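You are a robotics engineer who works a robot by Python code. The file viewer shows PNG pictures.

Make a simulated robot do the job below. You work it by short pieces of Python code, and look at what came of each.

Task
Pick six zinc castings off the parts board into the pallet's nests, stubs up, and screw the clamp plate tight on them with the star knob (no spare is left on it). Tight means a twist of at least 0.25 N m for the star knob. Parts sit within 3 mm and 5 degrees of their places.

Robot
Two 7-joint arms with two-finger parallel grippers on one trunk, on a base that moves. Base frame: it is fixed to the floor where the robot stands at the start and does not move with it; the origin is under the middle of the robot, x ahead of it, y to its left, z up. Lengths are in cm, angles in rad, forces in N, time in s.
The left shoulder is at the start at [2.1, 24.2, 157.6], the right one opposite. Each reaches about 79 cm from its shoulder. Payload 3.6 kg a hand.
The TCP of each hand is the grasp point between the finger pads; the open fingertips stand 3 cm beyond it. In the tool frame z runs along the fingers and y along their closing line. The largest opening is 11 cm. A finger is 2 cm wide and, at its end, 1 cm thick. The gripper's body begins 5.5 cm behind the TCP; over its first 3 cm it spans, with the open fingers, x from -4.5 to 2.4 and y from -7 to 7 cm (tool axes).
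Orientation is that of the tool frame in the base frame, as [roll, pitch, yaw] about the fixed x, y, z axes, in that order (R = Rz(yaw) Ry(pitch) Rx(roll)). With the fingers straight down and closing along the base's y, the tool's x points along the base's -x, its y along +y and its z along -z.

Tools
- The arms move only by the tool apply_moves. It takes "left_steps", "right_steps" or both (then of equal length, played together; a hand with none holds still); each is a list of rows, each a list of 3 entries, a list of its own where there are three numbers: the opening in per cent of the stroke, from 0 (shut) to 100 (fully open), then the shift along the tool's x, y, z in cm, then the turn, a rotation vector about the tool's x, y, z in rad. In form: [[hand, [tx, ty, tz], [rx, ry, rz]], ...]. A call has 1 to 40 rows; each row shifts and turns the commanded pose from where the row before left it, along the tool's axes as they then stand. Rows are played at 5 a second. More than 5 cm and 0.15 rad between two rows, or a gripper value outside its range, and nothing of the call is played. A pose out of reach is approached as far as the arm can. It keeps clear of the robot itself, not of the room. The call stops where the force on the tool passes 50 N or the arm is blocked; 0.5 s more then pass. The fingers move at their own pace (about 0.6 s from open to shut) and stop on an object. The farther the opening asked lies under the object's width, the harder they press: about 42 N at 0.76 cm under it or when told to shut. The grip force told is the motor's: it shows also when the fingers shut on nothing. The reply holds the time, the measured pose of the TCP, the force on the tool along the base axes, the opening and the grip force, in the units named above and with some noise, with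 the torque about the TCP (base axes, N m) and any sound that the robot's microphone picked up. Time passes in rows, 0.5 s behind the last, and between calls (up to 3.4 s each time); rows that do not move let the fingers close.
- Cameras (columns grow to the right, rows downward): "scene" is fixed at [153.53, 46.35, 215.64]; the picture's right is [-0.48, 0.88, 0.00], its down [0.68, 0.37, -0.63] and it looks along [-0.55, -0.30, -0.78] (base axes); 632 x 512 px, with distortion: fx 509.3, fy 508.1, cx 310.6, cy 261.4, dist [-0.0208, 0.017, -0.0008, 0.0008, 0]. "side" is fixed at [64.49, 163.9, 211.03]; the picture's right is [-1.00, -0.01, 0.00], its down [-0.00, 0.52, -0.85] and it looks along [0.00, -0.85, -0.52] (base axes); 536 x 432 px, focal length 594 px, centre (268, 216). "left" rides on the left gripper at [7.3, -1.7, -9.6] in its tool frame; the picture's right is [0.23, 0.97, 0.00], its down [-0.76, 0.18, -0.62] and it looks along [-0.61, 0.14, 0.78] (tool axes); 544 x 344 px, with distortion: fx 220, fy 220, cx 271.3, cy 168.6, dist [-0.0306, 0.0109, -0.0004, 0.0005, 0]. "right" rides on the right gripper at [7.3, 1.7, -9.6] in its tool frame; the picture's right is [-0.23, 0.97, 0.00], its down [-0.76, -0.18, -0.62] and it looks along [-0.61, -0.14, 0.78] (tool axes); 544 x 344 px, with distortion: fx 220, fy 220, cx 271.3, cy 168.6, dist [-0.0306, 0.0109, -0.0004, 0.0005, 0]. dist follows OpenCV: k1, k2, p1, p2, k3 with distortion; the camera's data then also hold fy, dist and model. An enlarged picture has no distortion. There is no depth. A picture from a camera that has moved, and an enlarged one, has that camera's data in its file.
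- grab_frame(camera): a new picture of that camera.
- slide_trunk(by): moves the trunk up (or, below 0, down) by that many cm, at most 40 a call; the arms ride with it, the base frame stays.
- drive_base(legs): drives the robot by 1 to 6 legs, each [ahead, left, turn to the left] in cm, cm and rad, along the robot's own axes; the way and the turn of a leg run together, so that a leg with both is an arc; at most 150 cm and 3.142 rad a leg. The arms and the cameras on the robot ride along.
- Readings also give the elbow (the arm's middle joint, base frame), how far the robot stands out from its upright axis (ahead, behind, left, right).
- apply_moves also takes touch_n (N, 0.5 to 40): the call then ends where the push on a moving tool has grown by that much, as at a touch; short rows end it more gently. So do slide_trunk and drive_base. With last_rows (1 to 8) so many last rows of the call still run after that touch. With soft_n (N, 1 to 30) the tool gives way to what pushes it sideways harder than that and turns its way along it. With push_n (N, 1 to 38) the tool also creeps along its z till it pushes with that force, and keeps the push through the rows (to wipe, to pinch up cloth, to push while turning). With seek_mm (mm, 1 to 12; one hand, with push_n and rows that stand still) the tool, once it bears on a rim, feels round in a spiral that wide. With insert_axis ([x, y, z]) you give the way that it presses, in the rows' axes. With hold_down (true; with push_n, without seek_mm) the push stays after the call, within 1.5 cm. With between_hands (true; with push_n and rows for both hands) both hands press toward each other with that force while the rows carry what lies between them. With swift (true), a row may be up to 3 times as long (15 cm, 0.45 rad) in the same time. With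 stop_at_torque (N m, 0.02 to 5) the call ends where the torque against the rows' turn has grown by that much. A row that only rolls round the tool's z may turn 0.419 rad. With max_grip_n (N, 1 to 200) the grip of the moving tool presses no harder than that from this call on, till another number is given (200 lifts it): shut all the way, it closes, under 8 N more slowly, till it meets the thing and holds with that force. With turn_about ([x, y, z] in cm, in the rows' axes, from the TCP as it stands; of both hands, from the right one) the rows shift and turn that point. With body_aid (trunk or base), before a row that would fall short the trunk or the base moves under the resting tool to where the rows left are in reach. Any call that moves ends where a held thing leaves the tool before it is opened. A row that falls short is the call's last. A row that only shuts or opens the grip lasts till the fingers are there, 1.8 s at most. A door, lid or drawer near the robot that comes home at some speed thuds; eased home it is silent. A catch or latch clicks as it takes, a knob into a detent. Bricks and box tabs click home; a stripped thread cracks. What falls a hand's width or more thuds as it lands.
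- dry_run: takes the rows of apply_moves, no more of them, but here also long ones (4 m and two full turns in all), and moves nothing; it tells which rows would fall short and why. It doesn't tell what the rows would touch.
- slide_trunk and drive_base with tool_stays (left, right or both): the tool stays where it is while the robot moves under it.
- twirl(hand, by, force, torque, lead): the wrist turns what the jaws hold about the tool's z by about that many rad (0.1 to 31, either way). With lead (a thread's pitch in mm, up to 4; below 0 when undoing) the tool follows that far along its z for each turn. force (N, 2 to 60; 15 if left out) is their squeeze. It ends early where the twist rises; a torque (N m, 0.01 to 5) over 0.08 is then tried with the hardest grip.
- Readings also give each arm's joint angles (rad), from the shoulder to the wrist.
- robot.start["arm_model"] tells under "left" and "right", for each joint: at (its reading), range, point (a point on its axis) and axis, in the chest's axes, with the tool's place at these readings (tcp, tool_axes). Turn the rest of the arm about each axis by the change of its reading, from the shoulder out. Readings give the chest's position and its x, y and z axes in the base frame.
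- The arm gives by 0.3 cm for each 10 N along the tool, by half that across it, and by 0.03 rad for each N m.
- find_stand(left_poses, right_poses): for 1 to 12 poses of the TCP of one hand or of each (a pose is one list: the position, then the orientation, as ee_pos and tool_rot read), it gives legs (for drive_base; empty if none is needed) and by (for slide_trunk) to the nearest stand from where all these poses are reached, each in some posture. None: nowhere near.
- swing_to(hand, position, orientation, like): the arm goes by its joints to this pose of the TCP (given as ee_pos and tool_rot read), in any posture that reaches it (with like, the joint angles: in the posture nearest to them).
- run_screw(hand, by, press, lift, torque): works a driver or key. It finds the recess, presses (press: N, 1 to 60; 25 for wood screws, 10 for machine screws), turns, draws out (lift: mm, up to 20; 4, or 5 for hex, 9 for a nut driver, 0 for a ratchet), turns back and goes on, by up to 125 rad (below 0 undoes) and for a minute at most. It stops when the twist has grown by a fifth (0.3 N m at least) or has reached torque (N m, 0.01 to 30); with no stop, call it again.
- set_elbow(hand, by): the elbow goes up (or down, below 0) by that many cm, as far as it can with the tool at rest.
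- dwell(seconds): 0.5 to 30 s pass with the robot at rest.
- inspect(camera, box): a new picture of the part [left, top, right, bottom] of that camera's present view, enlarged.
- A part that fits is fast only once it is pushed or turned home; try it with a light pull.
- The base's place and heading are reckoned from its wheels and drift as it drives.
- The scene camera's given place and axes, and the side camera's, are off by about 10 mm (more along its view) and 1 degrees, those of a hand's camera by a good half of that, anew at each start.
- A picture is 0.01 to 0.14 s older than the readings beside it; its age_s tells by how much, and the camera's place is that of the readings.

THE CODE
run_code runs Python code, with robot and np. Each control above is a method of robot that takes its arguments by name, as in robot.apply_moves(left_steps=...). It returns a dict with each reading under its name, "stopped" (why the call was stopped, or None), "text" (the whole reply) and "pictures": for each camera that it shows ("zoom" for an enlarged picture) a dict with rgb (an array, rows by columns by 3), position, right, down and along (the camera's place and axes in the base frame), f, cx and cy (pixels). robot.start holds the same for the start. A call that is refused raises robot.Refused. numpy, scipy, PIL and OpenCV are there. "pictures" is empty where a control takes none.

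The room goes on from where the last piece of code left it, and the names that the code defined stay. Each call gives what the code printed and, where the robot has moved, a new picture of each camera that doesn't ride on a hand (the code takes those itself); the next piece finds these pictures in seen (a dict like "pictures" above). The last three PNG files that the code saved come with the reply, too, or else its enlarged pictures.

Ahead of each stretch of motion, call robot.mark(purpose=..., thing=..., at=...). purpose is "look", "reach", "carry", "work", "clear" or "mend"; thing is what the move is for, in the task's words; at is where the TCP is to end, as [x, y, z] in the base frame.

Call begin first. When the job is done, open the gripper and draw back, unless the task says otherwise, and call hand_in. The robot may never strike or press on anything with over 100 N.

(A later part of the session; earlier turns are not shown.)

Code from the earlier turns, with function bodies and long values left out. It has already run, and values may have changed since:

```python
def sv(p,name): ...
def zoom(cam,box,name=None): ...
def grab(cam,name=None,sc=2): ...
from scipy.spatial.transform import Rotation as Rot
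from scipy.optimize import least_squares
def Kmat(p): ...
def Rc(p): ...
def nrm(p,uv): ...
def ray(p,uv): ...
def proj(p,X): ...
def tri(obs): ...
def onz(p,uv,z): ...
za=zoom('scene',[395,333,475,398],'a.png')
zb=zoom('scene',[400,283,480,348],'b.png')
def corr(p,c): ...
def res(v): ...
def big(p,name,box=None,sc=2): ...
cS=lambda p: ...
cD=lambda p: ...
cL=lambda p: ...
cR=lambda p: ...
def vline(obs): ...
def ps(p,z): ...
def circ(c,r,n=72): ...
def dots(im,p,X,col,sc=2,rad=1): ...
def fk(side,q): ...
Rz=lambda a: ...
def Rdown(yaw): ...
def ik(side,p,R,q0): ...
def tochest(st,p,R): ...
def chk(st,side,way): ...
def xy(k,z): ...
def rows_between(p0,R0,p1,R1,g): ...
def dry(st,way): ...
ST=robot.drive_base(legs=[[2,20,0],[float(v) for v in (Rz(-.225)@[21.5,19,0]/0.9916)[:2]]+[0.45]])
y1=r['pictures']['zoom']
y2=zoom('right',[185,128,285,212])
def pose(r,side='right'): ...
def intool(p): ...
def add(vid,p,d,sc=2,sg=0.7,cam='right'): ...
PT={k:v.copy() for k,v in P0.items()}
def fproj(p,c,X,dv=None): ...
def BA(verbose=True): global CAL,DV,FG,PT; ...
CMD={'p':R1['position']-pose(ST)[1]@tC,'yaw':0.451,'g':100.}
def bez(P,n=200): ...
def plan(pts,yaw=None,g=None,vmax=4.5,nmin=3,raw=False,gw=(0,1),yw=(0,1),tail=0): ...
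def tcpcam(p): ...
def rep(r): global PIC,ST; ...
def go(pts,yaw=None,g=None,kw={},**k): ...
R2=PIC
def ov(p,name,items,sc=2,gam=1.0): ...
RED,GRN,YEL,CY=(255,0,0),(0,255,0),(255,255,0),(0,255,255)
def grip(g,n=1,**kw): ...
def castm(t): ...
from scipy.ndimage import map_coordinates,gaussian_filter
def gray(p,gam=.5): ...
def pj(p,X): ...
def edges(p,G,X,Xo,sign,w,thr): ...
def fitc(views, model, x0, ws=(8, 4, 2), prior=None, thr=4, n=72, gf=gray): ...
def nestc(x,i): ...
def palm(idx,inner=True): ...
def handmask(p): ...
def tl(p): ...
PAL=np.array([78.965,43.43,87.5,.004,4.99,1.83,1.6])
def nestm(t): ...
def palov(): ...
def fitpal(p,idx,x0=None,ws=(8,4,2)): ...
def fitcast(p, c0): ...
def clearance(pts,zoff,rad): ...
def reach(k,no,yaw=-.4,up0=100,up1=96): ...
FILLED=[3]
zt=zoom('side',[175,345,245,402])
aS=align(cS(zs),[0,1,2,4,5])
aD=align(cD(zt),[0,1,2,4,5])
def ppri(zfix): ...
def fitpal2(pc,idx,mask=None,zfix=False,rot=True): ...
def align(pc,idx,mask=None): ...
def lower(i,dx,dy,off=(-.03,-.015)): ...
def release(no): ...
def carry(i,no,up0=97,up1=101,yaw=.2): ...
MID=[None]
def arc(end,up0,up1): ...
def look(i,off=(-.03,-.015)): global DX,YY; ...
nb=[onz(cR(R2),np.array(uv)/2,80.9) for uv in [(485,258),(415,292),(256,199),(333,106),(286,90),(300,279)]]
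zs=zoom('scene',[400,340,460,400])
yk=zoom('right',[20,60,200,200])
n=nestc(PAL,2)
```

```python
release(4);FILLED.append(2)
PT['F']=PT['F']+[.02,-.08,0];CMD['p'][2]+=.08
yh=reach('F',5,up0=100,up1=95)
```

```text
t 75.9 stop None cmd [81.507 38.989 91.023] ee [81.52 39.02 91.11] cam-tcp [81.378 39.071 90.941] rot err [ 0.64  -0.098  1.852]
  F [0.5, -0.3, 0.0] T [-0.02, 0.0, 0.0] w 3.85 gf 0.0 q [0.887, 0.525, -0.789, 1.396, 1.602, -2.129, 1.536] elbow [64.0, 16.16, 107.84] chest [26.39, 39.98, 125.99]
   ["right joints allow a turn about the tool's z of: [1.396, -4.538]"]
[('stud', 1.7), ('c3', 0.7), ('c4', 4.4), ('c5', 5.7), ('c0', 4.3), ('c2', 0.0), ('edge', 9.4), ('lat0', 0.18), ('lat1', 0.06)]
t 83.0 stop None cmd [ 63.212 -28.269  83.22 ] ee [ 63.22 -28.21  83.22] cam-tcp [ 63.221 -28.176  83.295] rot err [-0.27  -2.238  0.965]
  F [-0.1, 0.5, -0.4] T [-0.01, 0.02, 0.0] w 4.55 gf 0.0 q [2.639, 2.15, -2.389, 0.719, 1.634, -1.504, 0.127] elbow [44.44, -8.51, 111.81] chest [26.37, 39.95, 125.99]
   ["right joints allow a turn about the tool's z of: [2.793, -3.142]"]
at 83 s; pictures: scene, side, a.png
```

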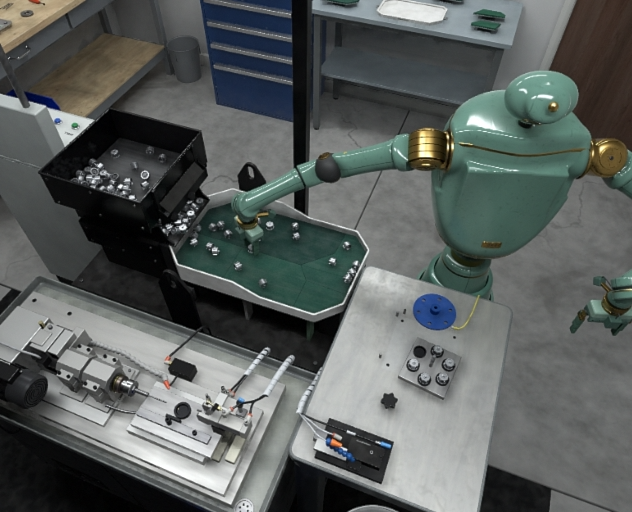

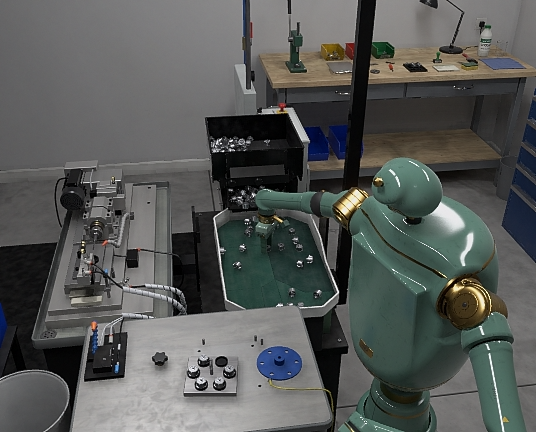

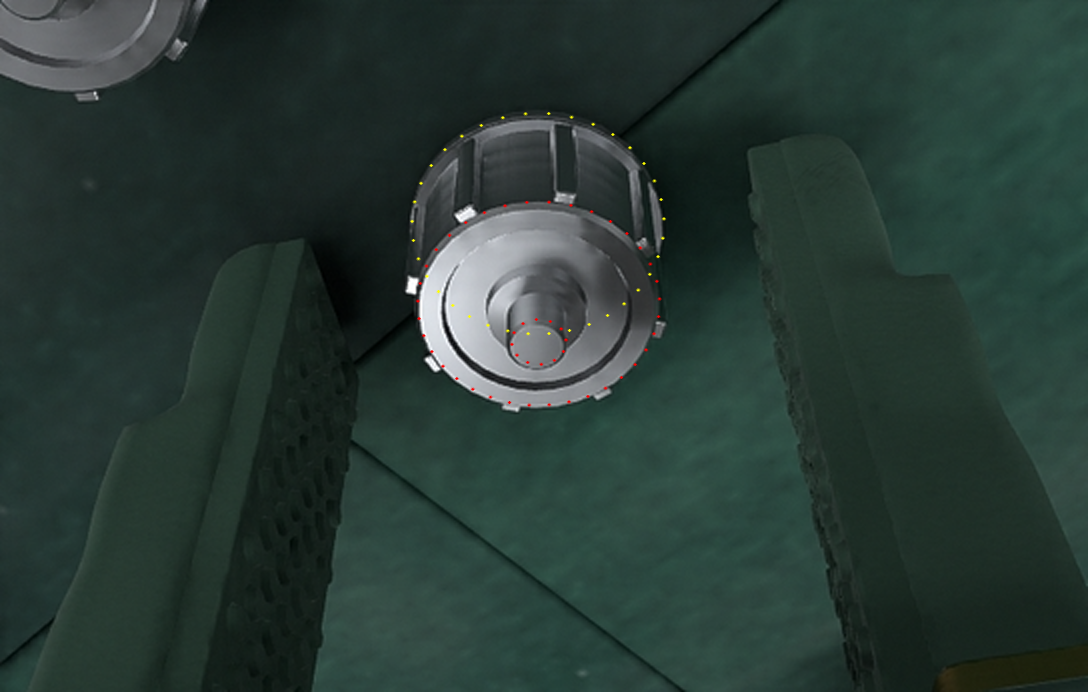

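```python
MID[0]=(80,6)
n=nestc(PAL,1);rows,_=plan(arc([n[0],n[1],92.35],95,101),.2,yw=(.1,.9));d=robot.dry_run(right_steps=rows);print(d['text'])
if 'every row' in d['text']: carry(1,5,up0=95,up1=101)
```

```text
every row is in reach
t 84.5 stop None cmd [ 63.212 -28.269  83.22 ] ee [ 63.21 -28.2   83.27] cam-tcp [ 63.158 -28.242  83.17 ] rot err [-2.009  1.552 -0.527]
  F [-0.8, 0.0, 0.6] T [0.01, 0.0, 0.01] w 2.65 gf 20.7 q [2.639, 2.149, -2.391, 0.721, 1.634, -1.506, 0.133] elbow [44.67, -8.35, 111.48] chest [26.35, 39.96, 125.99]
   ["right joints allow a turn about the tool's z of: [2.793, -3.142]"]
[('stud', 2.3), ('c3', 5.0), ('c4', 6.3), ('c5', 4.9), ('c0', 1.2), ('c2', 1.3), ('edge', 9.5), ('lat0', 0.03), ('lat1', 0.13)]
t 89.3 stop None cmd [76.407 38.999 92.35 ] ee [76.3  39.18 92.27] cam-tcp [76.309 39.072 92.343] rot err [4.049 0.848 1.63 ]
  F [0.6, -0.3, -0.8] T [0.03, 0.0, 0.02] w 2.65 gf 20.4 q [1.676, 0.688, -2.061, 1.653, 1.899, -1.281, 1.578] elbow [69.67, 14.05, 124.83] chest [26.39, 39.99, 125.96]
   ["right joints allow a turn about the tool's z of: [1.571, -4.712]"]
pal [78.965 43.43  87.5    0.004] 2 0.0
nest - casting [ 0.147  0.029 -3.223]
at 89 s; pictures: scene, side, a.png
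```

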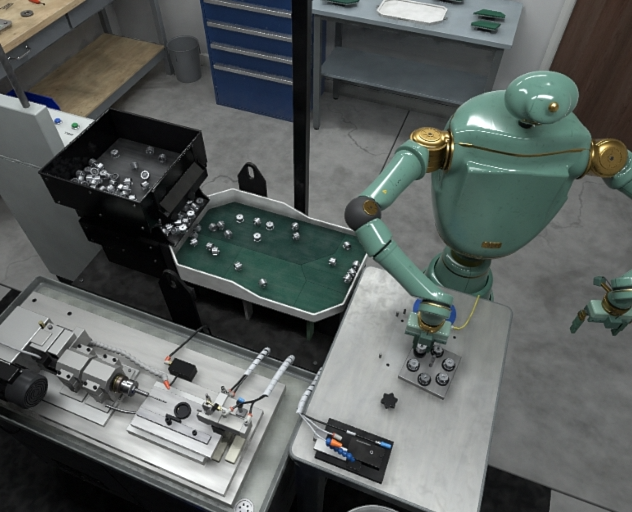

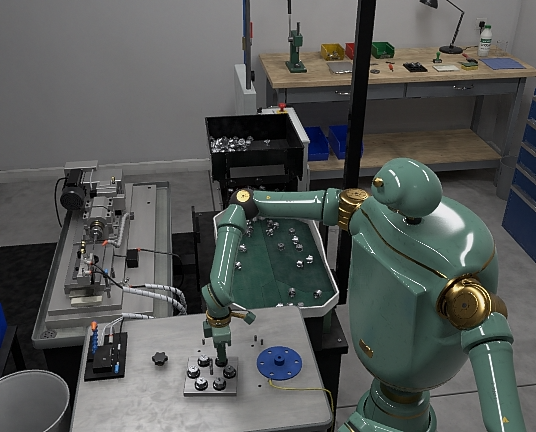

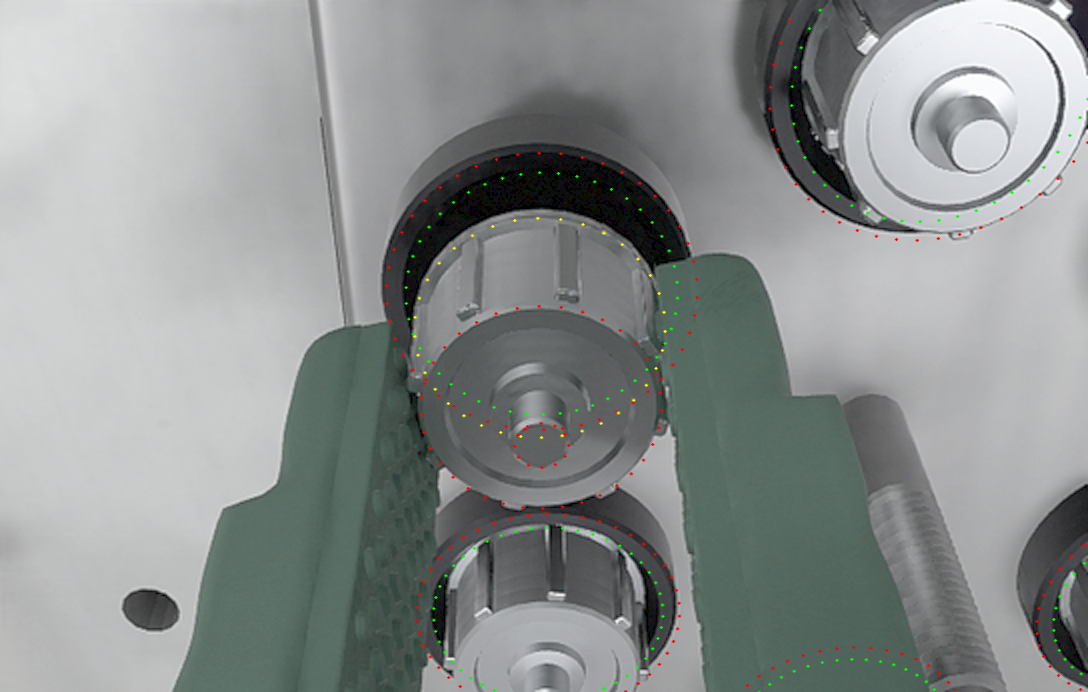

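```python
DX[2]-=.1
lower(1,.08,0.0,off=(-.01,-.035))
```

```text
t 91.2 stop stopped in row 6 (right hand): the force on the tool changed by as much as was asked; the commanded pose now lies on the row's line, as far along as the tool got cmd [76.487 38.999 90.517] ee [76.41 39.17 90.91] cam-tcp [76.522 39.045 90.894] rot err [ 1.094 -0.567  1.829]
  F [1.0, -0.4, 0.7] T [-0.05, -0.07, 0.02] w 2.65 gf 20.0 q [1.639, 0.674, -2.059, 1.623, 1.869, -1.257, 1.566] elbow [69.65, 14.8, 123.9] chest [26.39, 39.98, 125.96]
   ["right joints allow a turn about the tool's z of: [1.571, -4.538]", "stopped in row 6 (right hand): the force on the tool changed by as much as was asked; the commanded pose now lies on the row's line, as far along as the tool got"]
pal [78.965 43.43  87.5    0.004] 2 0.0
nest - casting [-0.053  0.084 -1.774]
at 91 s; pictures: scene, side, a.png
```

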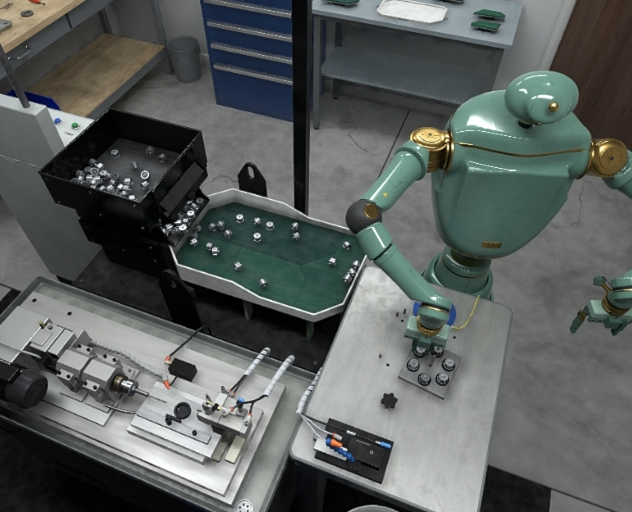

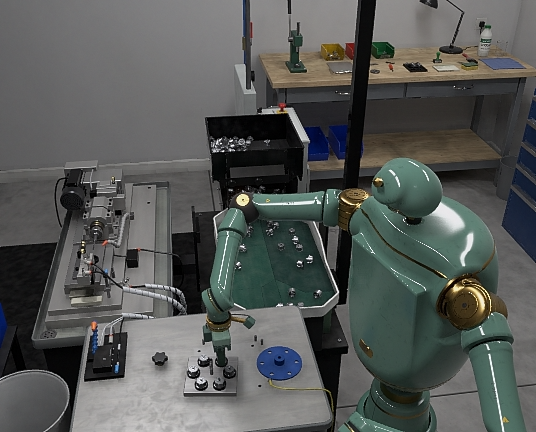

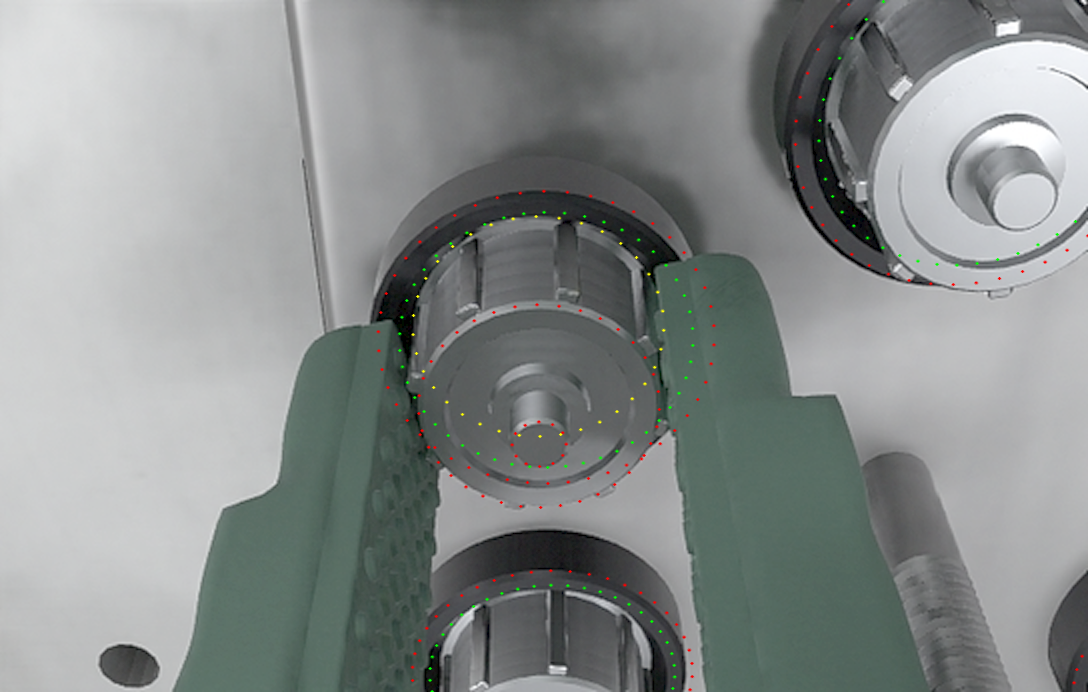

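```python
def blue(p):
    a=p['rgb'].astype(float);return gaussian_filter((a[...,2]-a[...,0])/(a.sum(2)+30)*500,.7)
def blueabs(p): return gaussian_filter(p['rgb'][...,2].astype(float),.7)
a1=align(cR(y2),range(6));sh=a1['position']-cR(y2)['position'];print(sh)
def shifted(p,s): q=dict(p);q['position']=p['position']+s;return q
aS0=align(cS(za),range(6));shS=aS0['position']-cS(za)['position']
aD0=align(cD(zt),[0,1,2,4,5]);shD=aD0['position']-cD(zt)['position'];print(shS,shD)
cS2=lambda p:shifted(cS(p),shS);cD2=lambda p:shifted(cD(p),shD)
py=shifted(cR(y1),sh);pb=cS2(zb)
zp=zoom('side',[245,335,315,392]);pd=cD2(zp)
H=[tri([(py,np.array(a)/2),(pb,b)]) for a,b in [((523.5,154.5),(310,127)),((339,234),(187,133)),((346,438),(147,227)),((513,556),(233,317)),((682,493),(360.5,310)),((698.5,297),(397.5,213))]]
print(H);Hc=np.mean([h[0] for h in H],0);print(Hc,[np.round([np.hypot(*(h[0]-Hc)[:2]),np.degrees(np.arctan2(*(h[0]-Hc)[1::-1]))%60],2) for h in H])
hub=tri([(py,(503/2,395/2)),(pb,(281.5,192.5))]);print(hub)
def holec(c,a,i,r=4.99): return np.array(c)+[r*np.cos(a+i*np.pi/3),r*np.sin(a+i*np.pi/3),0]
def platem(c,a,hh=2.0):
    c=np.array(c);return [(circ(holec(c,a,i),.55,16),RED) for i in range(6)]+[(circ(c,6.7,90),YEL),(circ(c-[0,0,.4],6.7,90),CY),(circ(c+[0,0,hh],1.5,36),RED),(circ(c,1.5,36),YEL),(circ(c+[0,0,hh],.5,16),GRN)]
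ang=np.radians(np.mean([np.degrees(np.arctan2(*(h[0]-Hc)[1::-1]))%60 for h in H]))
ov(py,'a.png',platem(Hc,ang));ov(pd,'b.png',platem(Hc,ang),gam=.7)
zk=zoom('side',[135,340,185,380]);ov(zk,'c.png',[],gam=.5)
```

```text
pal [78.873 43.376 87.5    0.004] 340 0.23
[0.092 0.054 0.   ]
pal [78.891 43.689 87.5    0.002] 424 0.24
pal [78.994 43.625 87.5    0.003] 352 0.26
[ 0.074 -0.259  0.   ] [-0.029 -0.195  0.   ]
[(array([54.96, 37.36, 85.34]), [0.01, 0.01]), (array([57.7 , 33.19, 85.38]), [0.0, 0.0]), (array([62.69, 33.49, 85.38]), [0.01, 0.01]), (array([64.92, 37.94, 85.36]), [0.01, 0.01]), (array([62.18, 42.11, 85.36]), [0.0, 0.0]), (array([57.19, 41.81, 85.38]), [0.01, 0.01])]
[59.94  37.65  85.367] [array([4.99, 3.33]), array([4.99, 3.33]), array([4.99, 3.47]), array([4.99, 3.33]), array([4.99, 3.33]), array([4.99, 3.47])]
(array([59.94, 37.64, 87.28]), [0.0, 0.0])
at 91 s; pictures: a.png, b.png, c.png
```

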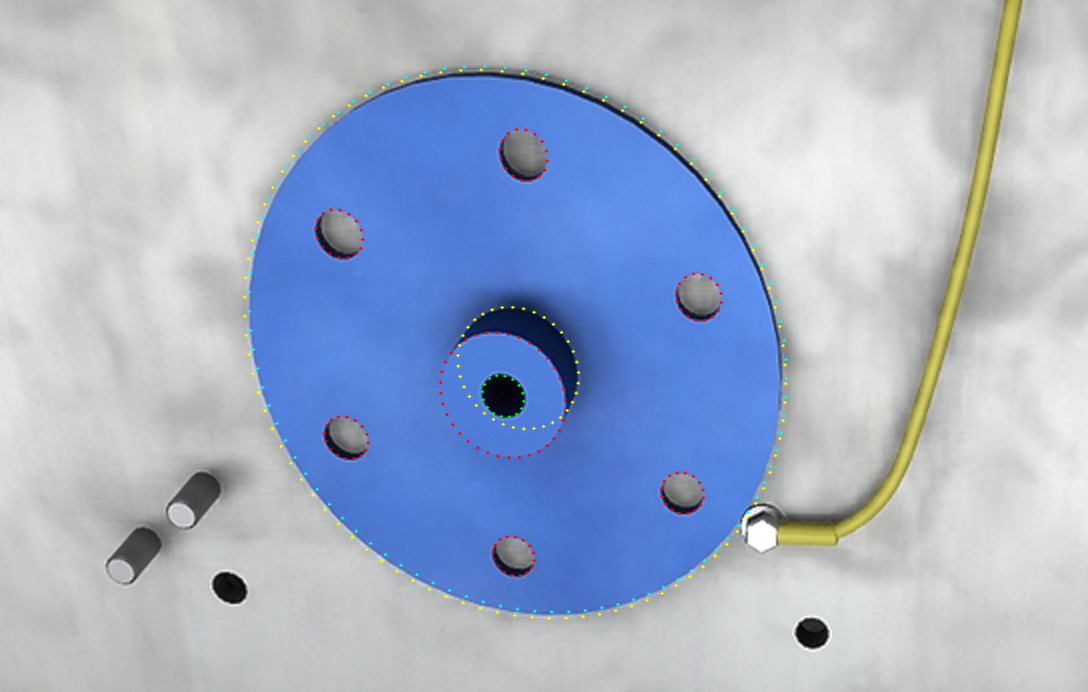

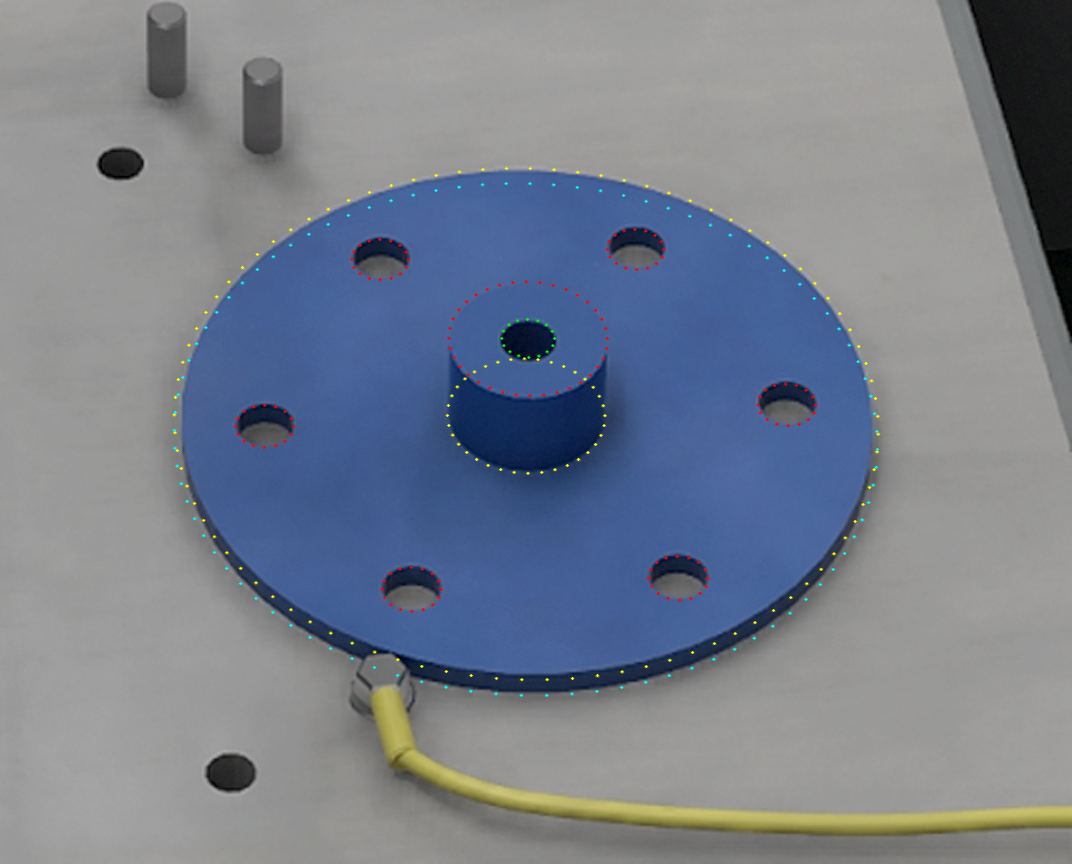

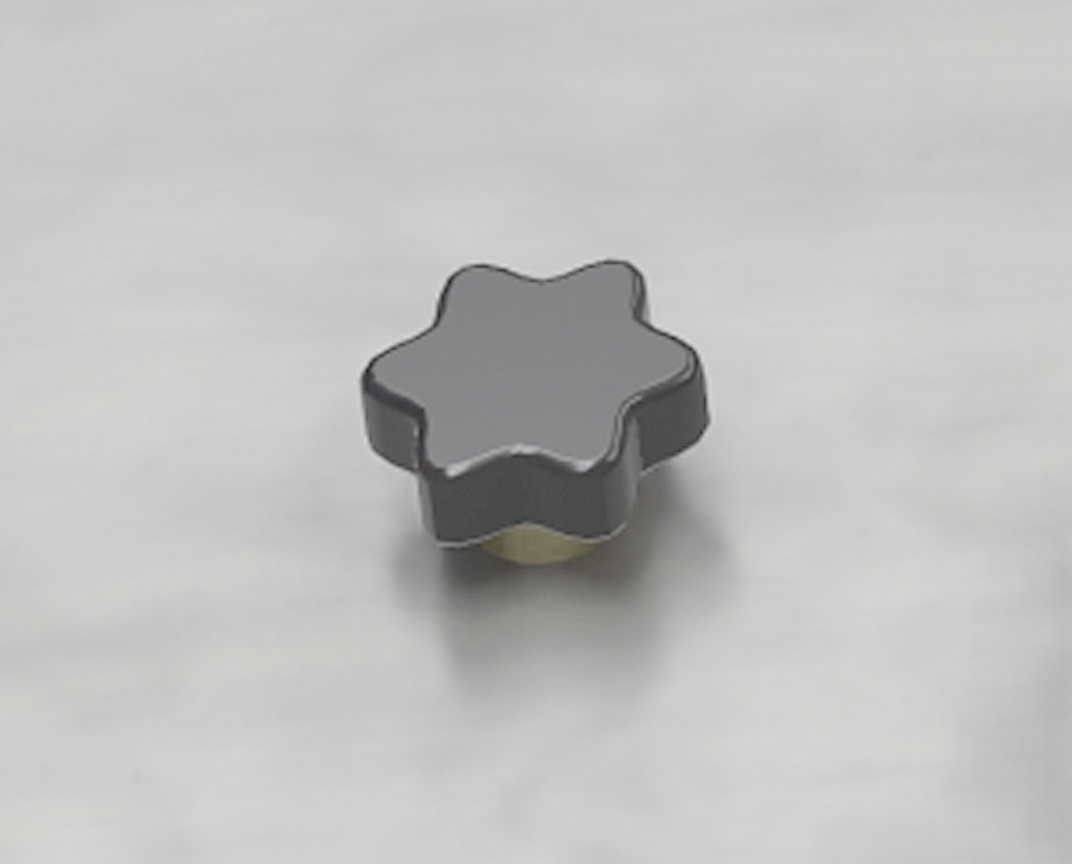

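```python
bolt=tri([(py,(760/2,536/2)),(pb,(410,345)),(pd,(382/2,671/2))]);print(bolt,np.linalg.norm((bolt[0]-Hc)[:2]))
MID[0]=None
e=[59.98,37.55,88.7];pts=arc(e,96,94);clearance(pts,3,3)
rows,_=plan(pts,.25,45);print(len(rows),robot.dry_run(right_steps=rows)['text'])
release(5);FILLED.append(1)
robot.mark(purpose='reach',thing='clamp plate',at=e)
go(pts,yaw=.25,g=45,gw=(.2,.6),vmax=3.5)
yp=zoom('right',[150,5,400,205]);ov(cR(yp),'a.png',platem(Hc,ang,1.95))
zs=zoom('scene',[400,340,460,400]);ov(cS2(zs),'b.png',sum([castm(nestc(PAL,i)+[0,0,1.8])[:2] for i in range(6)],[]),gam=.7)
zt=zoom('side',[175,345,245,402]);ov(cD2(zt),'c.png',sum([castm(nestc(PAL,i)+[0,0,1.8])[:2] for i in range(6)],[]),gam=.7)
```

```text
(array([62.79, 44.3 , 85.49]), [0.02, 0.04, 0.05]) 7.234984450570712
[('stud', 1.6), ('c3', 4.3), ('c4', 5.7), ('c5', 4.3), ('c0', 0.6), ('c2', 0.6), ('edge', 0.7), ('lat0', 0.45), ('lat1', 0.33)]
9 every row is in reach
t 91.7 stop None cmd [76.487 38.999 90.902] ee [76.39 39.06 90.88] cam-tcp [76.462 39.021 90.836] rot err [0.599 0.473 1.903]
  F [0.2, 0.2, -0.6] T [-0.03, 0.0, 0.02] w 3.86 gf 0.1 q [1.637, 0.674, -2.061, 1.623, 1.869, -1.257, 1.566] elbow [69.92, 14.58, 123.68] chest [26.39, 39.98, 125.96]
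   ["right joints allow a turn about the tool's z of: [1.571, -4.538]"]
t 94.1 stop None cmd [59.98 37.55 88.7 ] ee [59.87 37.63 88.69] cam-tcp [60.004 37.603 88.698] rot err [-1.389  1.548  1.639]
  F [0.0, -0.1, 0.0] T [0.02, 0.04, -0.06] w 4.8 gf 0.1 q [1.592, 0.668, -2.173, 2.161, 1.484, -1.276, 2.178] elbow [69.65, 14.2, 122.22] chest [26.38, 39.99, 125.96]
   ["right joints allow a turn about the tool's z of: [0.698, -5.236]"]
at 94 s; pictures: scene, side, a.png, b.png, c.png
```

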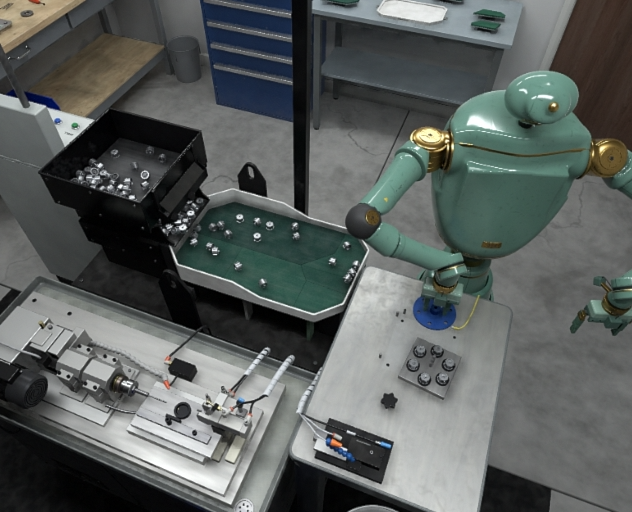

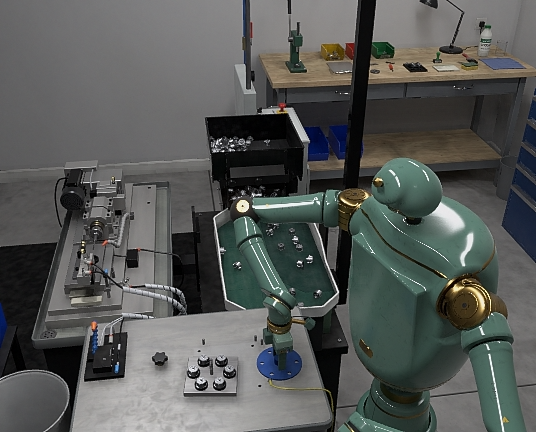

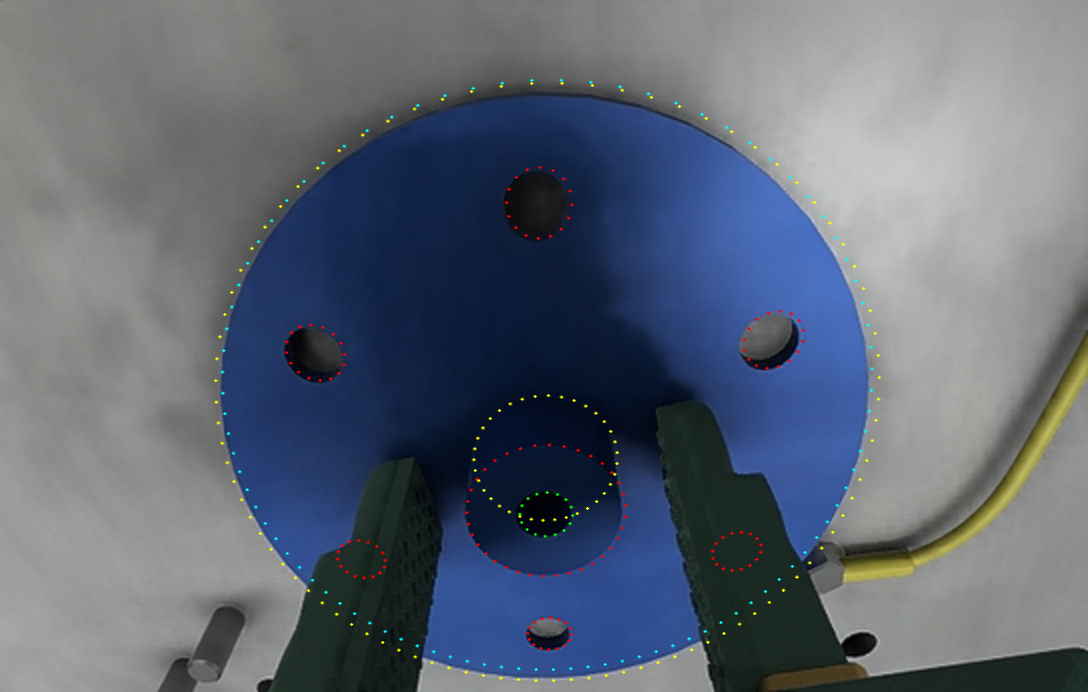

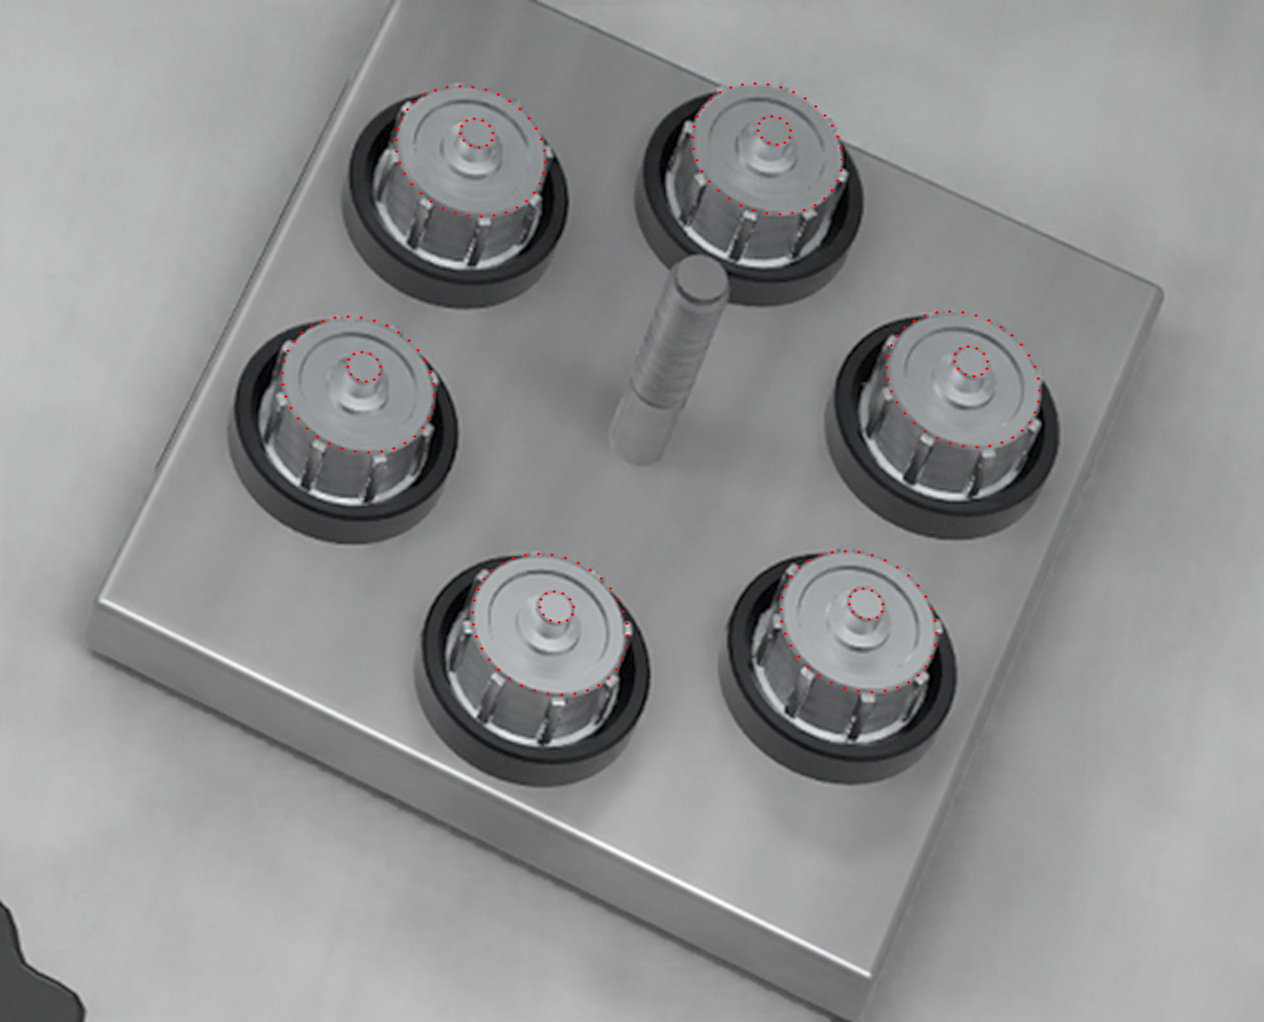

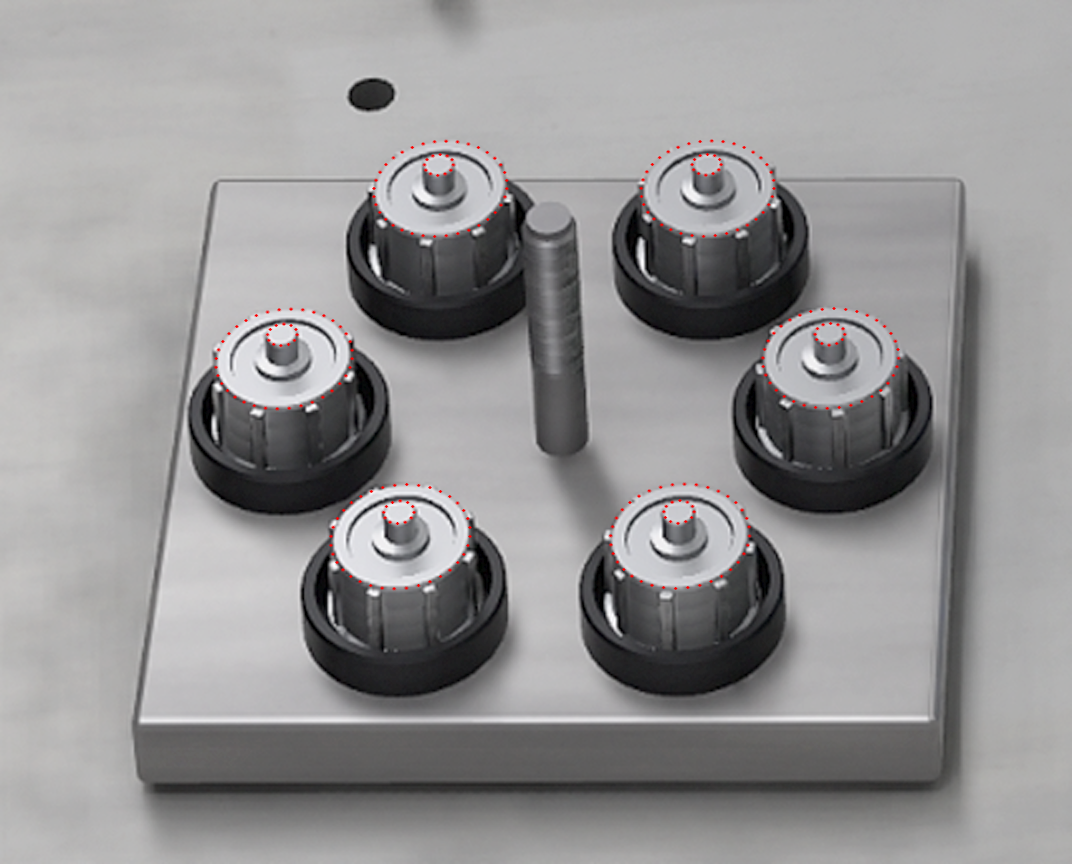

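```python
grip(0,max_grip_n=45)
def platem(c,a,hh=1.93):
    c=np.array(c);return [(circ(holec(c,a,i),.54,16),RED) for i in range(6)]+[(circ(c,6.58,90),YEL),(circ(c-[0,0,.4],6.58,90),CY),(circ(c+[0,0,hh],1.5,36),RED),(circ(c+[0,0,hh],.52,16),GRN)]
e=[78.97,43.33,96.6];a=CMD['p']
pts=[[a[0],a[1],96],[a[0],a[1],101],[e[0],e[1],101],[e[0],e[1],99.5],e];clearance(pts,3.75,6.6)
assert 2.7<ST['right_gripper_width']<3.1
robot.mark(purpose='carry',thing='clamp plate onto the stud and the castings',at=[78.97,43.43,92.4])
go(pts,yaw=.195,vmax=3,tail=1)
yp=zoom('right',[150,5,400,205]);ov(cR(yp),'a.png',[],gam=.7)
zs=zoom('scene',[398,322,478,400]);ov(cS2(zs),'b.png',platem([78.965,43.43,93.27],.004),gam=.7)
zt=zoom('side',[170,332,250,400]);ov(cD2(zt),'c.png',platem([78.965,43.43,93.27],.004),gam=.7)
```

```text
t 94.9 stop None cmd [59.98 37.55 88.7 ] ee [59.9  37.64 88.73] cam-tcp [60.031 37.615 88.736] rot err [-1.335  1.909  1.759]
  F [0.3, -0.5, 1.7] T [-0.02, -0.04, -0.01] w 2.89 gf 41.6 q [1.592, 0.668, -2.173, 2.161, 1.487, -1.276, 2.175] elbow [69.3, 14.72, 122.4] chest [26.38, 39.98, 125.96]
   ["right joints allow a turn about the tool's z of: [0.698, -5.236]"]
[('stud', 0.4), ('c3', 3.5), ('c4', 3.5), ('c5', 3.5), ('c0', 3.5), ('c2', 3.5), ('c1', 3.5), ('edge', -0.0), ('lat0', 0.04), ('lat1', 0.95)]
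t 98.0 stop None cmd [78.97 43.33 96.6 ] ee [78.79 43.41 96.64] cam-tcp [78.936 43.447 96.57 ] rot err [ 0.584 -0.054  1.068]
  F [-0.5, 0.0, -2.7] T [0.01, 0.0, -0.02] w 2.89 gf 42.3 q [1.712, 0.574, -1.983, 1.489, 2.051, -1.408, 1.548] elbow [70.04, 17.88, 125.92] chest [26.41, 39.99, 125.96]
   ["right joints allow a turn about the tool's z of: [1.745, -4.712]"]
at 98 s; pictures: scene, side, a.png, b.png, c.png
```

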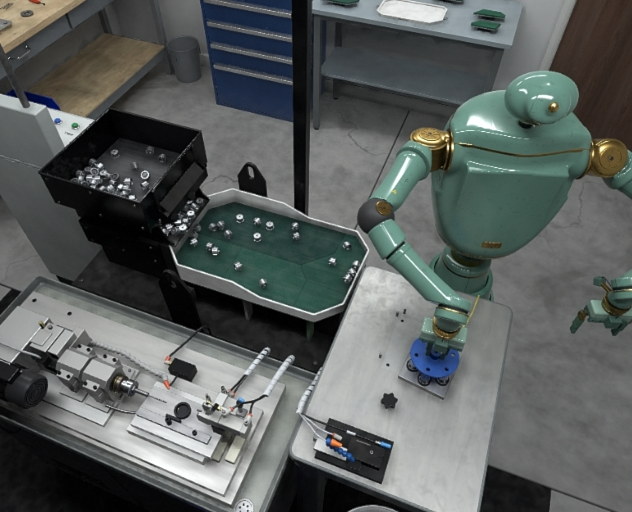

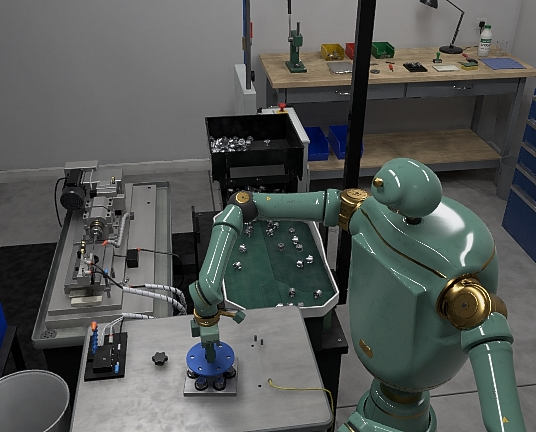

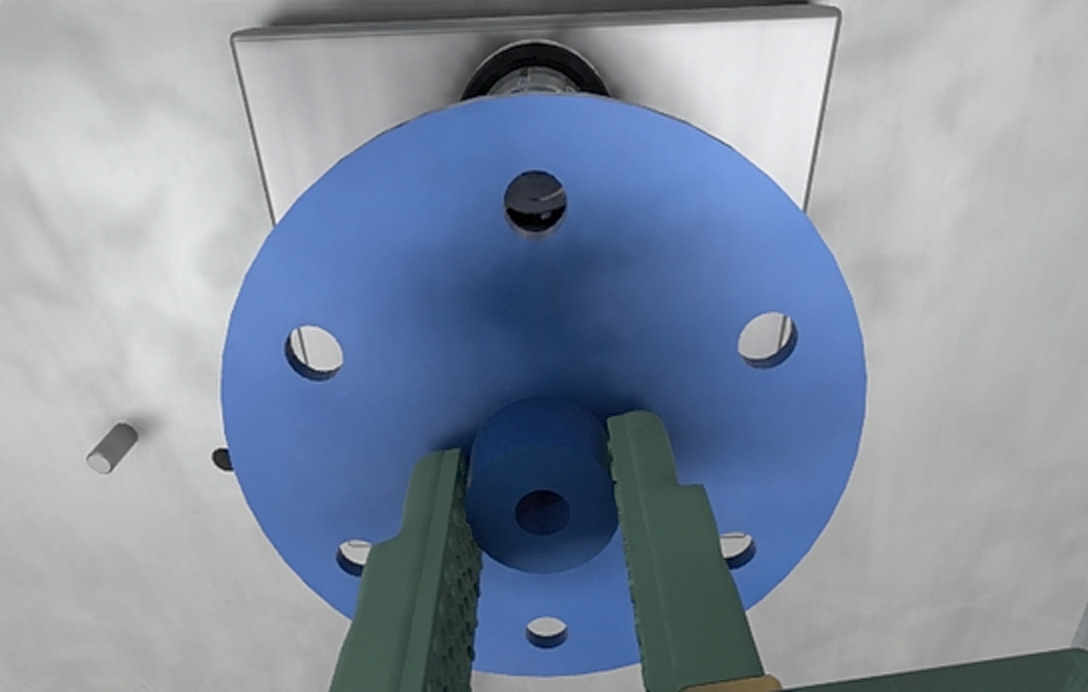

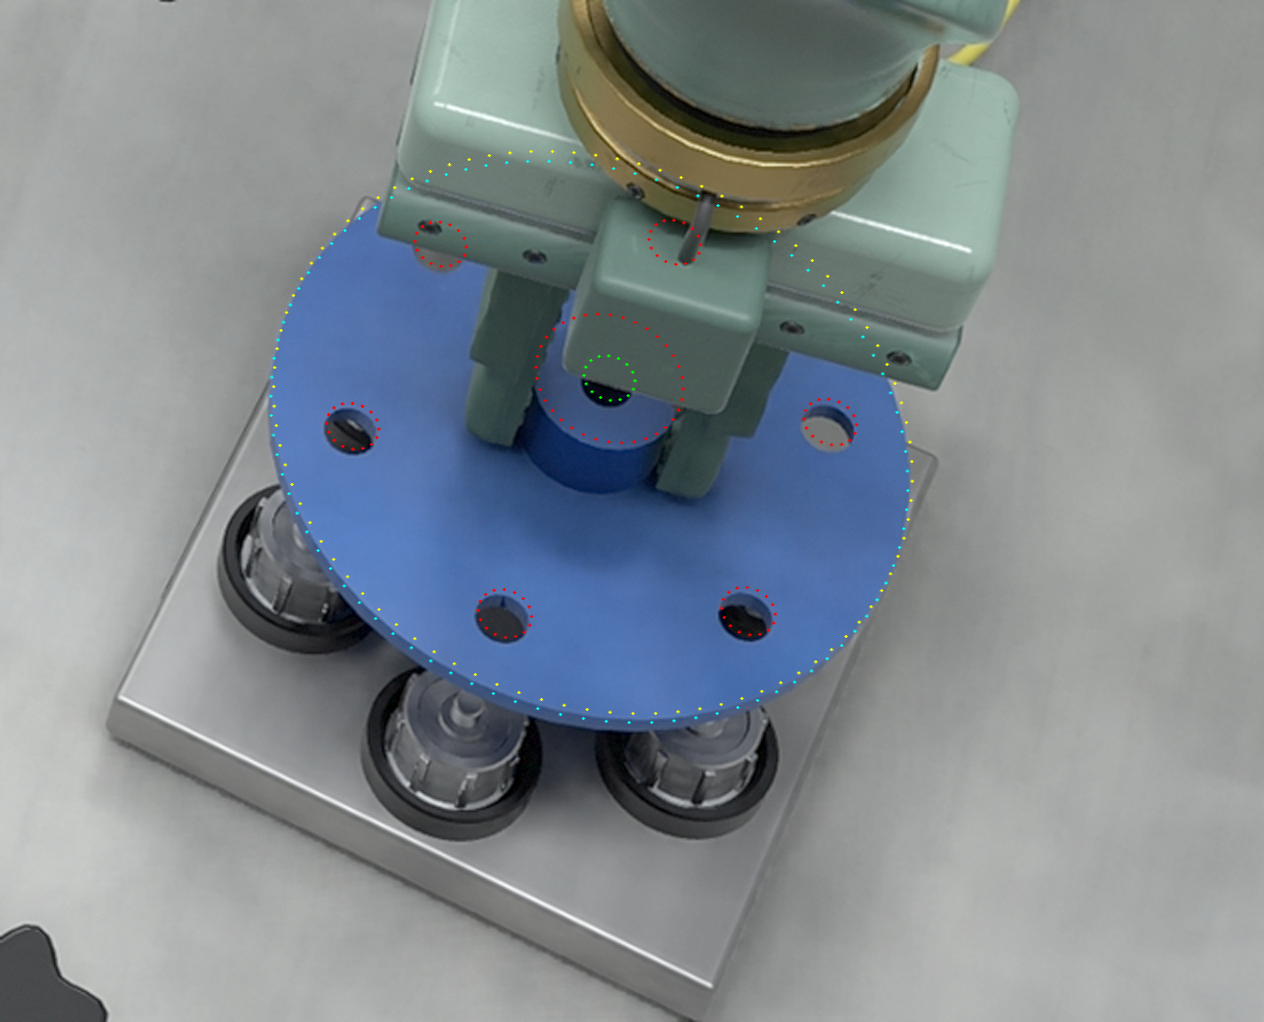

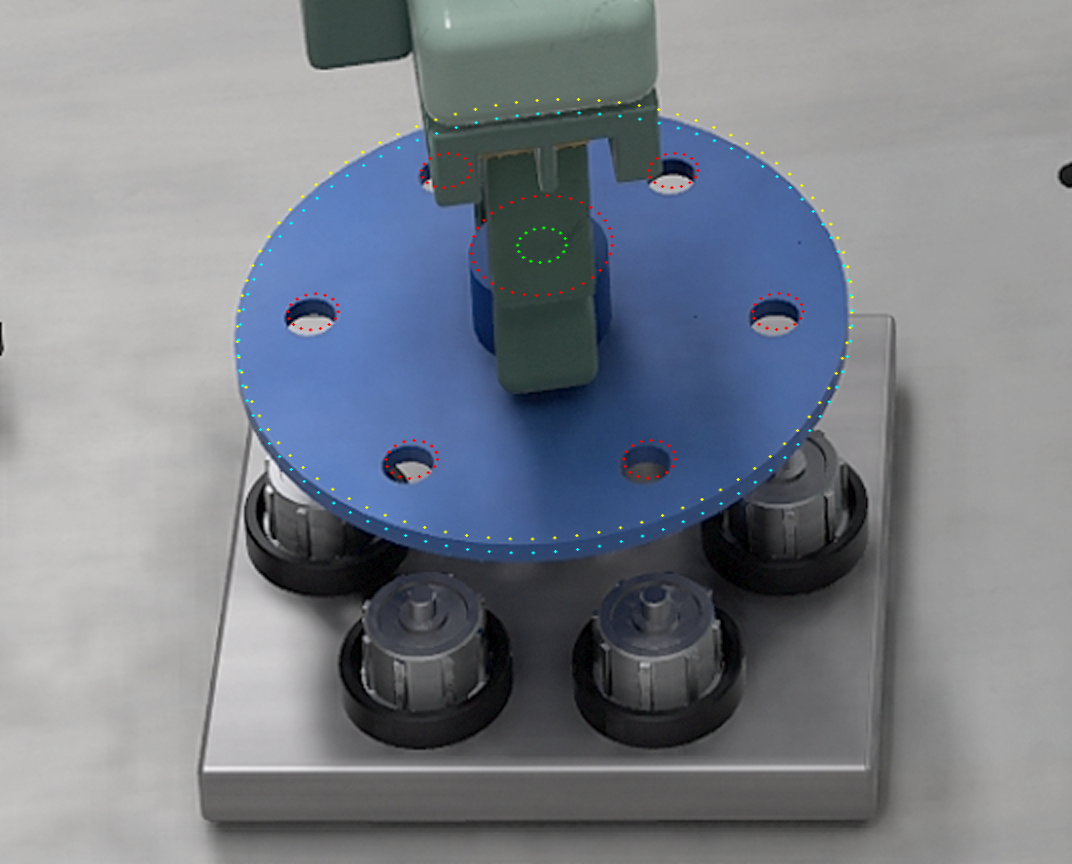

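```python
zs_old=dict(aS);zs_old['position']=cS2(zs)['position'];zt_old=dict(aD);zt_old['position']=cD2(zt)['position']
def tri3(obs):
    A=np.zeros((3,3));b=np.zeros(3)
    for p,uv in obs:
        o,d=ray(p,(np.array(uv)+.25)/2);M=np.eye(3)-np.outer(d,d);A+=M;b+=M@o
    return np.linalg.solve(A,b)
STUD=tri3([(zs_old,(701.5,276)),(zt_old,(549.5,217))]);print('stud',STUD)
def fitplate(zs,zt,z0,mS=None,mD=None):
    mod=lambda y:[(holec(y[:3],y[3],i),.535,0,'all') for i in range(6)]
    hs={0:(502,620),1:(746,617.5),2:(828,428),5:(350,431)}
    return
hs={0:(502,620),1:(746,617.5),2:(828,428),5:(350,431)};hd={0:(310.5,317),1:(409,465),2:(645.5,465),3:(774.5,317),4:(670,176)}
def rp(y):
    return np.concatenate([proj(cS2(zs),holec(y[:3],y[3],i))[0]*2-.25-uv for i,uv in hs.items()]+[proj(cD2(zt),holec(y[:3],y[3],i))[0]*2-.25-uv for i,uv in hd.items()])
s=least_squares(rp,[79,43.4,93.2,0]);print(s.x,s.fun.round(1),'offset',STUD-s.x[:3])
# in the tool frame
ht={3:(535.5,203),4:(314,352.5),2:(767,339.5),0:(546.5,632.5)}
def rt(y):
    Rm=Rot.from_rotvec([y[4],y[5],0]).as_matrix()
    return np.concatenate([proj(cR(yp),y[:3]+Rm@holec([0,0,0],y[3],i))[0]*2-.25-uv for i,uv in ht.items()]+[proj(cR(yp),y[:3]+Rm@[0,0,1.93])[0]*2-.25-(542.5,511.5)])
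s2=least_squares(rt,[79,43.4,93.2,0,0,0]);print(s2.x,s2.fun.round(1))
```

```text
stud [78.957 43.432 92.22 ]
[79.029 43.445 93.108  0.003] [ 0.2 -0.8 -0.3 -0.2 -0.3  0.2  0.4  0.8 -0.4  0.1 -0.7 -0.2  0.5 -0.2  0.1  0.1  0.4  0.1] offset [-0.072 -0.013 -0.888]
[78.921 43.438 93.122  0.002 -0.002 -0.01 ] [-0.2  0.7 -0.2 -0.3  0.3 -0.3 -0.1  0.1  0.1 -0.2]
at 98 s; pictures: none, as the robot has not moved
```

```python
p=CMD['p'].copy();e=p+[-.06,-.01,-4.3]
C=np.vstack([np.linspace(p,[e[0],e[1],p[2]-.3],10),np.linspace([e[0],e[1],p[2]-.31],e,50)])
r=go(C,raw=True,vmax=.45,kw=dict(touch_n=7))
if r['stopped']: CMD['p']=np.array([e[0],e[1],(r['right_ee_pos'][2]+tcpcam(PIC)[0][2])/2])
def views(z=89.1):
    global yp,zs,zt
    yp=zoom('right',[150,5,400,205]);ov(cR(yp),'a.png',[],gam=.7)
    zs=zoom('scene',[398,326,478,400]);ov(cS2(zs),'b.png',platem([78.965,43.43,z],.004),gam=.7)
    zt=zoom('side',[170,332,250,400]);ov(cD2(zt),'c.png',platem([78.965,43.43,z],.004),gam=.7)
views()
```

```text
t 101.4 stop stopped in row 14 (right hand): the force on the tool changed by as much as was asked; the commanded pose now lies on the row's line, as far along as the tool got cmd [78.91 43.32 92.3 ] ee [78.97 43.45 92.64] cam-tcp [78.824 43.34  92.602] rot err [ 0.157 -2.936  3.384]
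  F [0.4, 0.6, -2.0] T [-0.03, 0.03, 0.01] w 2.89 gf 41.6 q [1.641, 0.545, -2.011, 1.438, 1.986, -1.325, 1.513] elbow [69.94, 18.84, 124.16] chest [26.38, 39.98, 126.02]
   ["right joints allow a turn about the tool's z of: [1.745, -4.538]", "stopped in row 14 (right hand): the force on the tool changed by as much as was asked; the commanded pose now lies on the row's line, as far along as the tool got"]
at 101 s; pictures: scene, side, a.png, b.png, c.png
```

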